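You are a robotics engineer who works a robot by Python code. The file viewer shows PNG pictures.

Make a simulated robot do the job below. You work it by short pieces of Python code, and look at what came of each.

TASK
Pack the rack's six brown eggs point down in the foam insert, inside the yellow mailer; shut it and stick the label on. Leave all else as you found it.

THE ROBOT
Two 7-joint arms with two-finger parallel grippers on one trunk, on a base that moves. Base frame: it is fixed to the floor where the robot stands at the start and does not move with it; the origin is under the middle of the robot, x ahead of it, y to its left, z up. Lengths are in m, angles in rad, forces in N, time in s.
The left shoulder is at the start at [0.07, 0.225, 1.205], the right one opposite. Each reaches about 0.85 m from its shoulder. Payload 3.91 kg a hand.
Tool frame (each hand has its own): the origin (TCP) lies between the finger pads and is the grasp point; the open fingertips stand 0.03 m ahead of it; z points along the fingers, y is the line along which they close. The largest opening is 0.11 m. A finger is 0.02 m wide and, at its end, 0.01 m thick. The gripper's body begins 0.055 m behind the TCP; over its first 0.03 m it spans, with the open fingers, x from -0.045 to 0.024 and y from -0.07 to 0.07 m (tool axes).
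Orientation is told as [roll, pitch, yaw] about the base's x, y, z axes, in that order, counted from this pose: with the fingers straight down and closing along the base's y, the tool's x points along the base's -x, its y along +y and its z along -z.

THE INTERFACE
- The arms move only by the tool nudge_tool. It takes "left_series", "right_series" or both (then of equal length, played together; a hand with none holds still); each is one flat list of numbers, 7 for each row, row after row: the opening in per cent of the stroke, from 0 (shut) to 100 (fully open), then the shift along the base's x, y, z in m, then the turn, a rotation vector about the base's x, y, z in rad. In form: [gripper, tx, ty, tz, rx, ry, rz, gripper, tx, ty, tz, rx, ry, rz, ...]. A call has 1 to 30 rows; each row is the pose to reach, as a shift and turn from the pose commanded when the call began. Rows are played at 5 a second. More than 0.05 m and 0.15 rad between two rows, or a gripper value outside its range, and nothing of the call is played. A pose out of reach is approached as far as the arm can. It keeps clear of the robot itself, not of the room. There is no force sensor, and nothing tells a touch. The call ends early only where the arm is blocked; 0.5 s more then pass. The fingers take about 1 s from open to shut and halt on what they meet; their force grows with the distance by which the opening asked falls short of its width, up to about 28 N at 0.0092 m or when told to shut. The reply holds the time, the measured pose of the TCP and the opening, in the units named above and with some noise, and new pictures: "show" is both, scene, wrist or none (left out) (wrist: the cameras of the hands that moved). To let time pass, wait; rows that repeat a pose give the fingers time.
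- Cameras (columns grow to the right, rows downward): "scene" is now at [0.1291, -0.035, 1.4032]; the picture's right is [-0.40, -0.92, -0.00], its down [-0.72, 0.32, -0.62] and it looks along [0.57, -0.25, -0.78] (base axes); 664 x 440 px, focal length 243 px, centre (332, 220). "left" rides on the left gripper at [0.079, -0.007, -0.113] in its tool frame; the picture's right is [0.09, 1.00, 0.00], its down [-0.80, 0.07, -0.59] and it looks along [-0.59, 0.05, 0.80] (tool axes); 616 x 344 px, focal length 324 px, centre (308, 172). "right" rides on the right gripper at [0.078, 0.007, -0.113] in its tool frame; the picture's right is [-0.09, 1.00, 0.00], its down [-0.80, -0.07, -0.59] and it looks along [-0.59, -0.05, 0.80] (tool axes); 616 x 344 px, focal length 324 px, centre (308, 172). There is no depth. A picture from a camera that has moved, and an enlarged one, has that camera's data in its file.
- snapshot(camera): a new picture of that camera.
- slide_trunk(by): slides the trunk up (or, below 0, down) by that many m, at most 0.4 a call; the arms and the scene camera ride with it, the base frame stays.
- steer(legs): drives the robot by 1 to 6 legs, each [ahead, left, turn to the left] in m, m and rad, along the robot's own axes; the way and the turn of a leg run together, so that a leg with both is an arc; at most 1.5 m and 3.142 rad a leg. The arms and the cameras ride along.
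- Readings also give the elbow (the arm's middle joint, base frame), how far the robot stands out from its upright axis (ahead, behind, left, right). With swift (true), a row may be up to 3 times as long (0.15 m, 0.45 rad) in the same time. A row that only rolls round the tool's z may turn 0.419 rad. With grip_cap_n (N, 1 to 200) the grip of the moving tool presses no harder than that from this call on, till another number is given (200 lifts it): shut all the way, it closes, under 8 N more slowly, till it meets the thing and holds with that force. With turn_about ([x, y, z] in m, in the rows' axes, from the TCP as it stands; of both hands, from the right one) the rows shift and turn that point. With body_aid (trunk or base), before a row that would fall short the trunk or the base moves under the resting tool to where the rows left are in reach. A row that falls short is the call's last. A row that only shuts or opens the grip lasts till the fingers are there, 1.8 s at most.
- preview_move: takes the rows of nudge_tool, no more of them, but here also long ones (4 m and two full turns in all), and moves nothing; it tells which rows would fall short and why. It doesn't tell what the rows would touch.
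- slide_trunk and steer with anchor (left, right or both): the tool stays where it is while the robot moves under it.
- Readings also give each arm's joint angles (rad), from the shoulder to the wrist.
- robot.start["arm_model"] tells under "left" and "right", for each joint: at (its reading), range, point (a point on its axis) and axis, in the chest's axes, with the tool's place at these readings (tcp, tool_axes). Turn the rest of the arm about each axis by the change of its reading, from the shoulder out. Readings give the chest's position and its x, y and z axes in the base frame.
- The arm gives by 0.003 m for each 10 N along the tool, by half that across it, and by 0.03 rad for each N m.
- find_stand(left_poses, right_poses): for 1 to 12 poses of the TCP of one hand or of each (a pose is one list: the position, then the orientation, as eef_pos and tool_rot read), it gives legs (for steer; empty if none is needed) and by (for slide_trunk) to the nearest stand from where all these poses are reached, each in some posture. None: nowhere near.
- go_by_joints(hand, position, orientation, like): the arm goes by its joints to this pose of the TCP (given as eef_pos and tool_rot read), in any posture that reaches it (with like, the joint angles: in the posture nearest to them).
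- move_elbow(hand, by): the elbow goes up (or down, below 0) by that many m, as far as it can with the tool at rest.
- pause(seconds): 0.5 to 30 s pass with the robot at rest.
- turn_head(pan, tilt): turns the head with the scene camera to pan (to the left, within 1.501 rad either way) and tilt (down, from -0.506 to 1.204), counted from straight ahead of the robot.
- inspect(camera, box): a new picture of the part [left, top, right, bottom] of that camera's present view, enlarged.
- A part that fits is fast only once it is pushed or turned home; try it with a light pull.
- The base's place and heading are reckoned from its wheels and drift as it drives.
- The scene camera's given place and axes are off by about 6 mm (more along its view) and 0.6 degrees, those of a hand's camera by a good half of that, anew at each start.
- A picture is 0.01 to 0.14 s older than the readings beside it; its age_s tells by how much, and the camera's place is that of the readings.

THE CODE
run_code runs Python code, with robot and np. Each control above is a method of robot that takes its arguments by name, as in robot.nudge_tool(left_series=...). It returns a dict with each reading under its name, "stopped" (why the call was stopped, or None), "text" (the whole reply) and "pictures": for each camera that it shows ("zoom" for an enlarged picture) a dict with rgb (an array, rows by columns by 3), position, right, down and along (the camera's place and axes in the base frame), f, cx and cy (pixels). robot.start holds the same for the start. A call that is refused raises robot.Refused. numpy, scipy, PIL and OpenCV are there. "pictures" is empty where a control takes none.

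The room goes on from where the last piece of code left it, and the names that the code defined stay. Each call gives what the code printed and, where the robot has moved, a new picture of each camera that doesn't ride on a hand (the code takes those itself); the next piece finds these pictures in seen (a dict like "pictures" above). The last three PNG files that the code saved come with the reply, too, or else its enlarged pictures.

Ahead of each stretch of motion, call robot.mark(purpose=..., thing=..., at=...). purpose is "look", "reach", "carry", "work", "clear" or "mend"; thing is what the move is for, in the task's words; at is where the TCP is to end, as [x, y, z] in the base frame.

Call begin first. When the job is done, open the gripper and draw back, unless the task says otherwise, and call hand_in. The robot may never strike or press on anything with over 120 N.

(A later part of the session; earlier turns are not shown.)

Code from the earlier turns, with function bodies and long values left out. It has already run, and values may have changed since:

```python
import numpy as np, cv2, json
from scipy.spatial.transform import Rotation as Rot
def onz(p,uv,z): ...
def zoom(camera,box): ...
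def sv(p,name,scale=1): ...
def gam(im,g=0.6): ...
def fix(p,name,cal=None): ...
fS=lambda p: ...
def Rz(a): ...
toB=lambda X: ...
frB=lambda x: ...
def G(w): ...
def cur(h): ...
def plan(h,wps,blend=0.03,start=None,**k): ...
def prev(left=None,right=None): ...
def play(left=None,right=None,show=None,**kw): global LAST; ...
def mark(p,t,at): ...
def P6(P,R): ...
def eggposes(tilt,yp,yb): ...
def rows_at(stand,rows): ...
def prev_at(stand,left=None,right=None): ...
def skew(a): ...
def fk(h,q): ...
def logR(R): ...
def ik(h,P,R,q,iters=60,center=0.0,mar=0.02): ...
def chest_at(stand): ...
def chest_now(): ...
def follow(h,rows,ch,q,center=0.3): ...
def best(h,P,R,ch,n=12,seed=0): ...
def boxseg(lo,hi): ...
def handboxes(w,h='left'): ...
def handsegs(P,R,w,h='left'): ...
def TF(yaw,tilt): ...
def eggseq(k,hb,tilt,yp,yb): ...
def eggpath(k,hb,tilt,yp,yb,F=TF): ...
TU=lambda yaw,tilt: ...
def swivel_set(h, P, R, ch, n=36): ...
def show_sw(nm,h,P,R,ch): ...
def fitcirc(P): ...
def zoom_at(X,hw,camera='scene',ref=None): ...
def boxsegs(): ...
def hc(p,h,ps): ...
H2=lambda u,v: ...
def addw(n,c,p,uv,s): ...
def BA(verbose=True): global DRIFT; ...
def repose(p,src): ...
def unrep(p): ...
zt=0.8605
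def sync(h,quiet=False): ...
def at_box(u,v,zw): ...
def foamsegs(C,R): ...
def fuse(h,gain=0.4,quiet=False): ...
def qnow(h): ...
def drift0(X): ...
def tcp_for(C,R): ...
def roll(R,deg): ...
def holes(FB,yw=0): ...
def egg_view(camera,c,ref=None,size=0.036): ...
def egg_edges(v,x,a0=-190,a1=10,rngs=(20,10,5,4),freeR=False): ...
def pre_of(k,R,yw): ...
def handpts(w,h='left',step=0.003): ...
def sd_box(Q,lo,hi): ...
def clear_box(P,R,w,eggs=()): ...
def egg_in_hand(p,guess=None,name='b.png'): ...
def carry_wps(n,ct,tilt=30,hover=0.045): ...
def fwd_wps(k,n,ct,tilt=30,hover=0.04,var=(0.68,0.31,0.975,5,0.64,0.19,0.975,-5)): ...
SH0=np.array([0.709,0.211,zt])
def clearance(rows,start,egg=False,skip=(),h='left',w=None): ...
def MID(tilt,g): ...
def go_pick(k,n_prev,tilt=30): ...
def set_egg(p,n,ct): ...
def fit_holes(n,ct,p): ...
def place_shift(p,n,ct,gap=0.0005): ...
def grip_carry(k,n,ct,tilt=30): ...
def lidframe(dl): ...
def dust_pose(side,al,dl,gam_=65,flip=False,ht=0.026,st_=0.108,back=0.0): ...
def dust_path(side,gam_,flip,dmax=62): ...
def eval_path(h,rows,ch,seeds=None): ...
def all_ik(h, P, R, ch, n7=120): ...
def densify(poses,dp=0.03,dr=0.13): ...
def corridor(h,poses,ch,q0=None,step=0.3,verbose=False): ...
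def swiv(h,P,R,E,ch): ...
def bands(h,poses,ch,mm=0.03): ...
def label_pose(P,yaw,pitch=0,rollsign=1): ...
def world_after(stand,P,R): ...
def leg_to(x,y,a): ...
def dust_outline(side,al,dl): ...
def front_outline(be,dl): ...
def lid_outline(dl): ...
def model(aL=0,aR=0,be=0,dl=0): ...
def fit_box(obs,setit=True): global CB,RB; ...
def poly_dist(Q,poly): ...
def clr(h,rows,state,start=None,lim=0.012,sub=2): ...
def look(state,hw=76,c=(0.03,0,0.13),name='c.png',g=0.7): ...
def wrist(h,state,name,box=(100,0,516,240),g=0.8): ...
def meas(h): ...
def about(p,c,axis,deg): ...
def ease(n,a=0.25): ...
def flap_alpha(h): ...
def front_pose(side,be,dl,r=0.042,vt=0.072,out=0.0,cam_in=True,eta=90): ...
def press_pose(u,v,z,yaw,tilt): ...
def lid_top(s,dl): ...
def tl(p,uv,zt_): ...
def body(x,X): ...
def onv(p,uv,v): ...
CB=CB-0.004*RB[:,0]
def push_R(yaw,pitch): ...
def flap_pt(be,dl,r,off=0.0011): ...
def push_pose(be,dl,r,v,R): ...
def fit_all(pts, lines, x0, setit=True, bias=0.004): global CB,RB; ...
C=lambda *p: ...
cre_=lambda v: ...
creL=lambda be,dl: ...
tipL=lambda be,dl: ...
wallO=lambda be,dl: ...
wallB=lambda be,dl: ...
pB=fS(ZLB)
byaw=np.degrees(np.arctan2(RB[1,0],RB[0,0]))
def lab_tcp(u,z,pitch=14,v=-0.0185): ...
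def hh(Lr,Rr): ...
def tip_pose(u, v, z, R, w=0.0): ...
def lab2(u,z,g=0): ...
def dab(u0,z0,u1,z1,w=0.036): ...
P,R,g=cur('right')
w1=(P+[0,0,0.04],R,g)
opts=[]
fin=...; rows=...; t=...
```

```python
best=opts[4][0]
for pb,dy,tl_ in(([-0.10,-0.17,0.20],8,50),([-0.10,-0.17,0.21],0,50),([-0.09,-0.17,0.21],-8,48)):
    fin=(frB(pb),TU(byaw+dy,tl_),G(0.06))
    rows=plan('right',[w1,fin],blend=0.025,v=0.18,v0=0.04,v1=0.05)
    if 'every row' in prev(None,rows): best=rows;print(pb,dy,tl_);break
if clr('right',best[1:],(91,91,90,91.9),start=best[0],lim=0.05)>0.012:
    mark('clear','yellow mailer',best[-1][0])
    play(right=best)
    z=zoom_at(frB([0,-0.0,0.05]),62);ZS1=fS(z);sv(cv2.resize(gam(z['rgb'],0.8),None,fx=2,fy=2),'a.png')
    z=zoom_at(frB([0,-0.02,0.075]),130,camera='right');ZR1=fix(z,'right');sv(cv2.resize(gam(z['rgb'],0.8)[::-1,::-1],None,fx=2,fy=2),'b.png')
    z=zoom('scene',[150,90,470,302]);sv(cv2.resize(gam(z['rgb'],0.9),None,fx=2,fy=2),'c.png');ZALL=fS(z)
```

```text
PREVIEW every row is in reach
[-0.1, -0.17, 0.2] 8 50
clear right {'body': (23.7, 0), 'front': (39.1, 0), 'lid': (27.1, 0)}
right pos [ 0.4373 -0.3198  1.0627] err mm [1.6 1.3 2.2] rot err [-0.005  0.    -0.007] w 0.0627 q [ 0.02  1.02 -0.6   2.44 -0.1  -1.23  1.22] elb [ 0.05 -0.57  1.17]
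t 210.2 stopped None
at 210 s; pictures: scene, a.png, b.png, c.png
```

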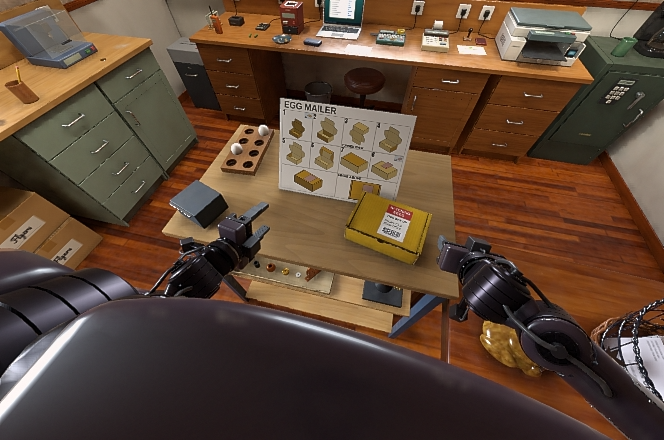

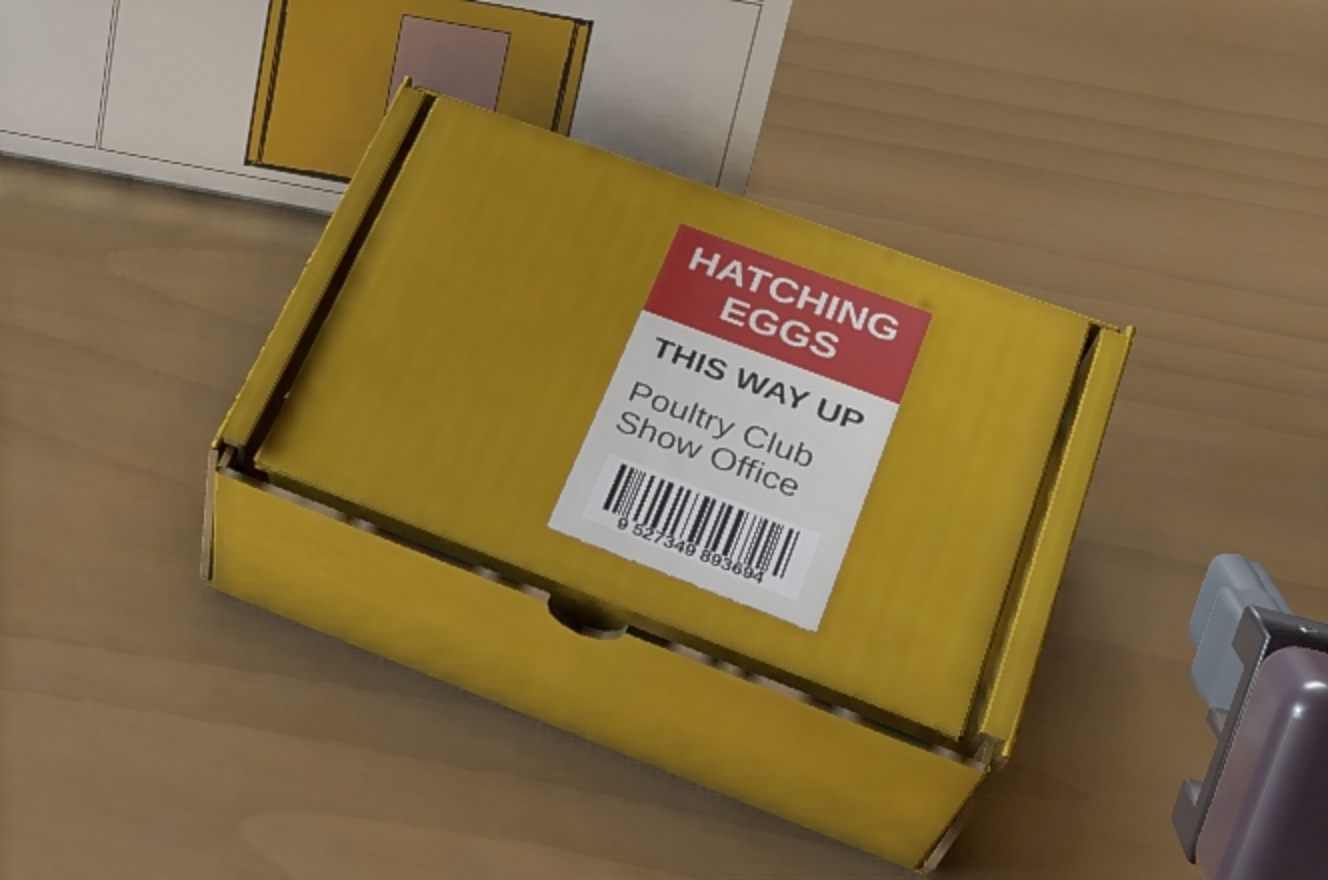

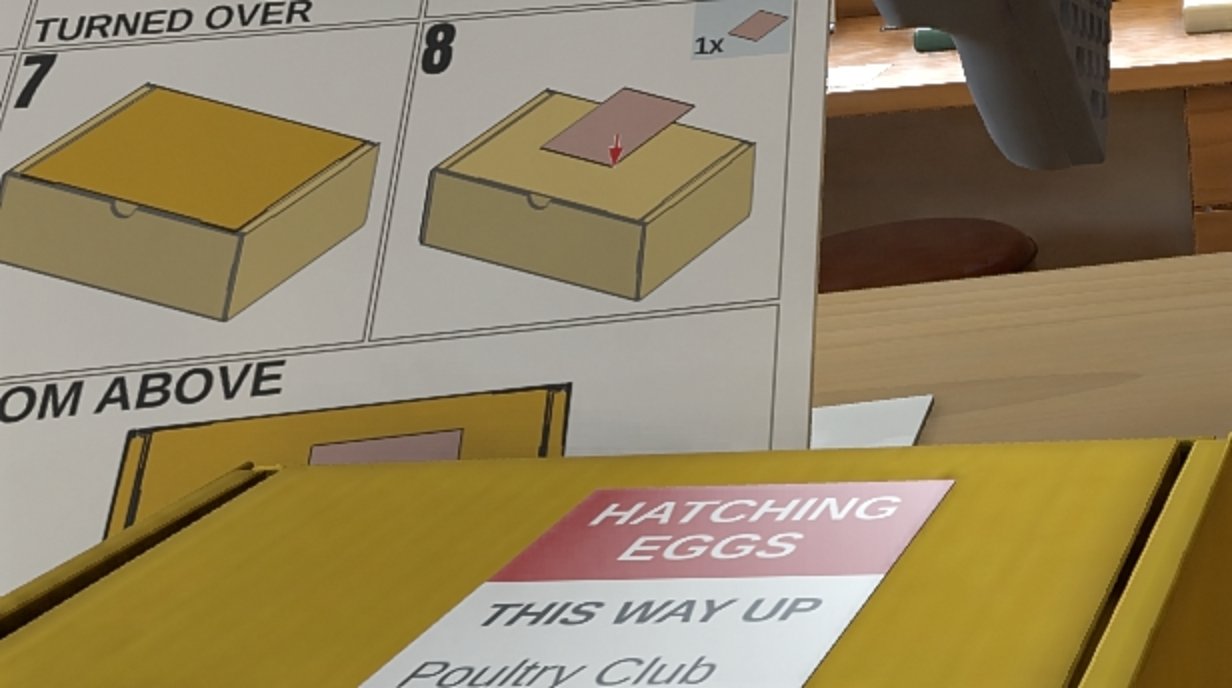

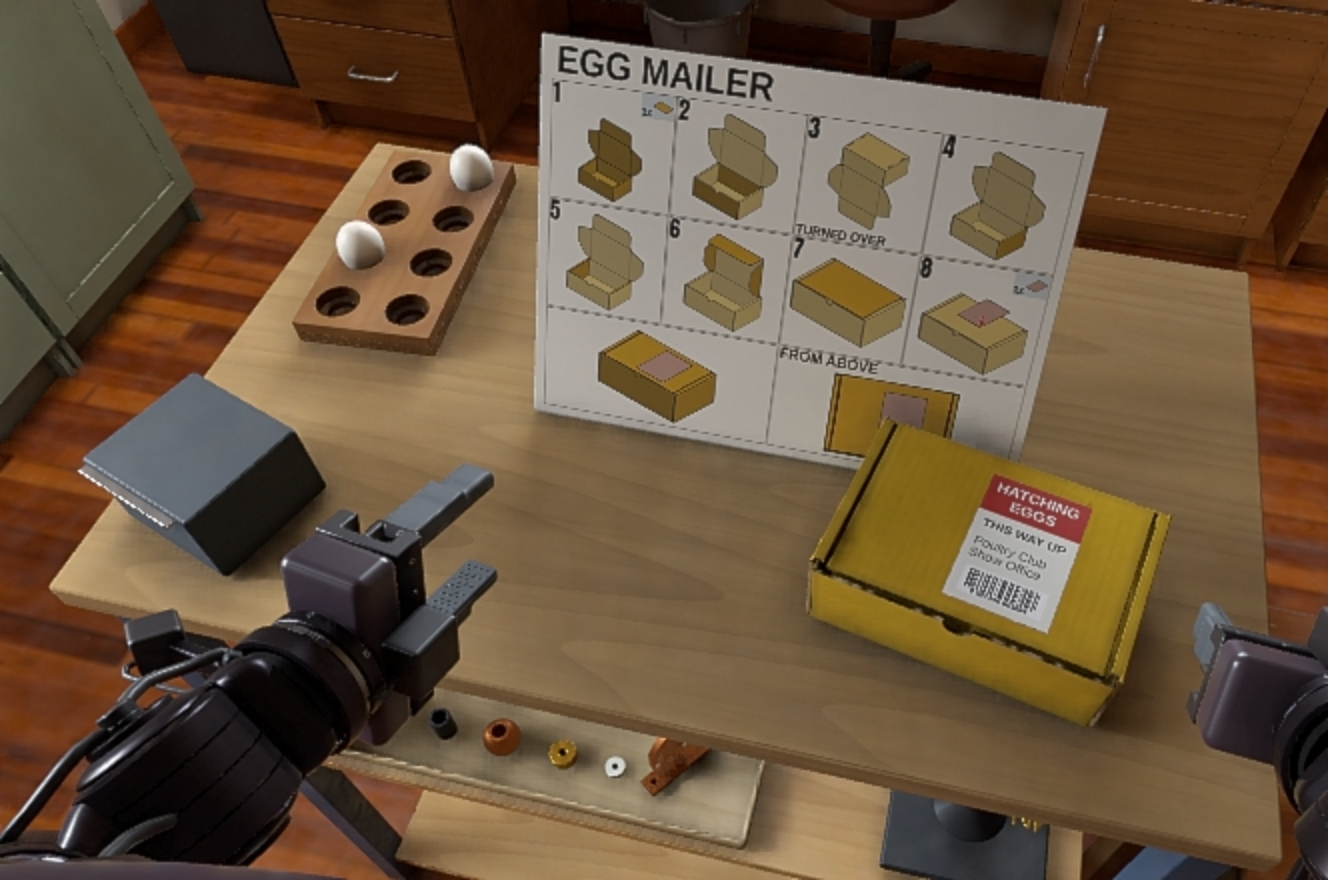

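```python
r=robot.pause(seconds=3);LAST=r
z=zoom_at(frB([0,-0.0,0.05]),62);Z2_=fS(z);sv(cv2.resize(gam(z['rgb'],0.8),None,fx=2,fy=2),'a.png')
g1=cv2.cvtColor(ZS1['rgb'],cv2.COLOR_RGB2GRAY).astype(np.float32);g2=cv2.cvtColor(z['rgb'],cv2.COLOR_RGB2GRAY).astype(np.float32)
for nm,(x0,y0,x1,y1) in dict(label=(270,200,420,310),lidedge=(120,220,260,300),backcorner=(170,20,260,90)).items():
    print(nm,np.round(cv2.phaseCorrelate(g1[y0:y1,x0:x1].copy(),g2[y0:y1,x0:x1].copy())[0],2))
print('label corners',[toB(onz(ZS1,H2(*uv),zt+h_)).round(4) for uv,h_ in[((681,224),0.077),((932,314),0.077),((817,632),0.073),((548,526),0.073)]])
print('mailer moved',(CB[:2]-[0.5585,-0.179]).round(3),'turned',round(byaw+4,1))
print('dispenser corner now',onz(ZALL,H2(226,576),zt).round(3),'before',onz(pB,H2(877,753),zt).round(3))
print('sheet corner now',onz(ZALL,H2(535,411),zt).round(3),'before',SH0.round(3))
print(r['left_gripper_width'],r['right_gripper_width'])
```

```text
label [-0.01  0.01]
lidedge [0.01 0.01]
backcorner [-0.06 -0.05]
label corners [array([0.0565, 0.0168, 0.077 ]), array([ 0.0556, -0.0586,  0.077 ]), array([-0.0574, -0.0578,  0.073 ]), array([-0.0565,  0.0181,  0.073 ])]
mailer moved [ 0.02  -0.006] turned -12.0
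dispenser corner now [0.5   0.401 0.86 ] before [0.5  0.4  0.86]
sheet corner now [0.707 0.208 0.86 ] before [0.709 0.211 0.86 ]
0.0596 0.0599
at 213 s; pictures: scene, a.png
```

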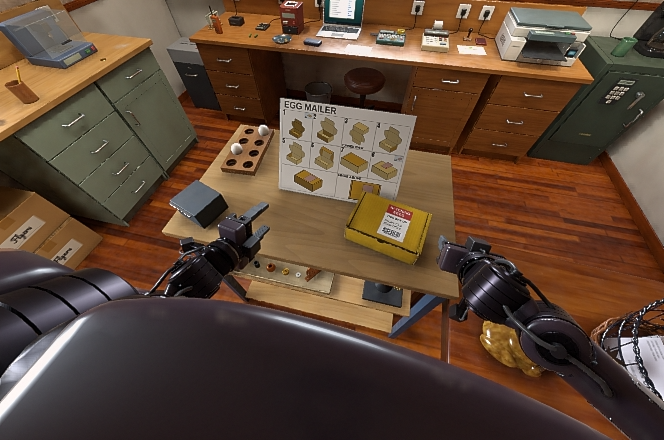

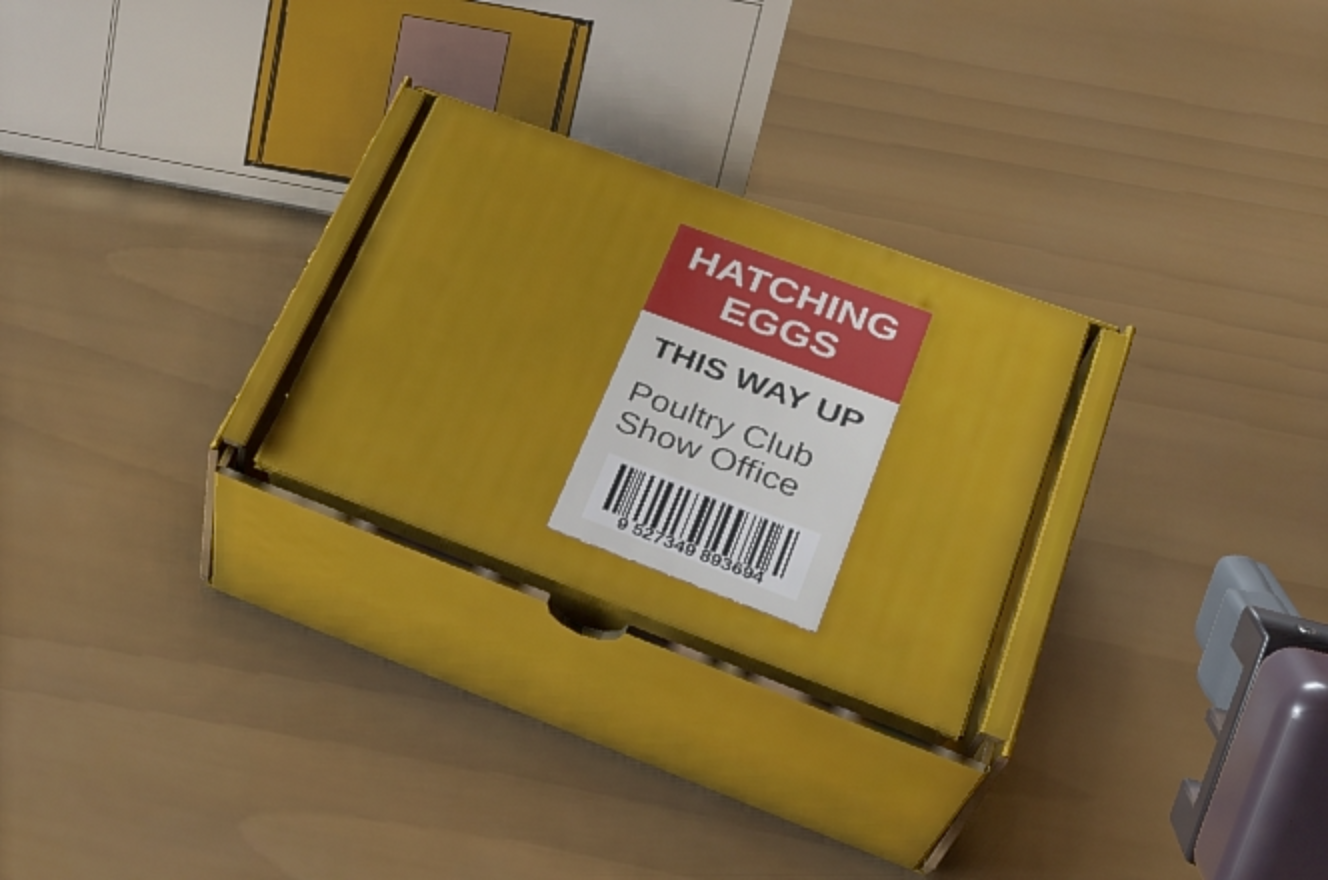

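Request:
hand_in()

```text
Handed in.
```

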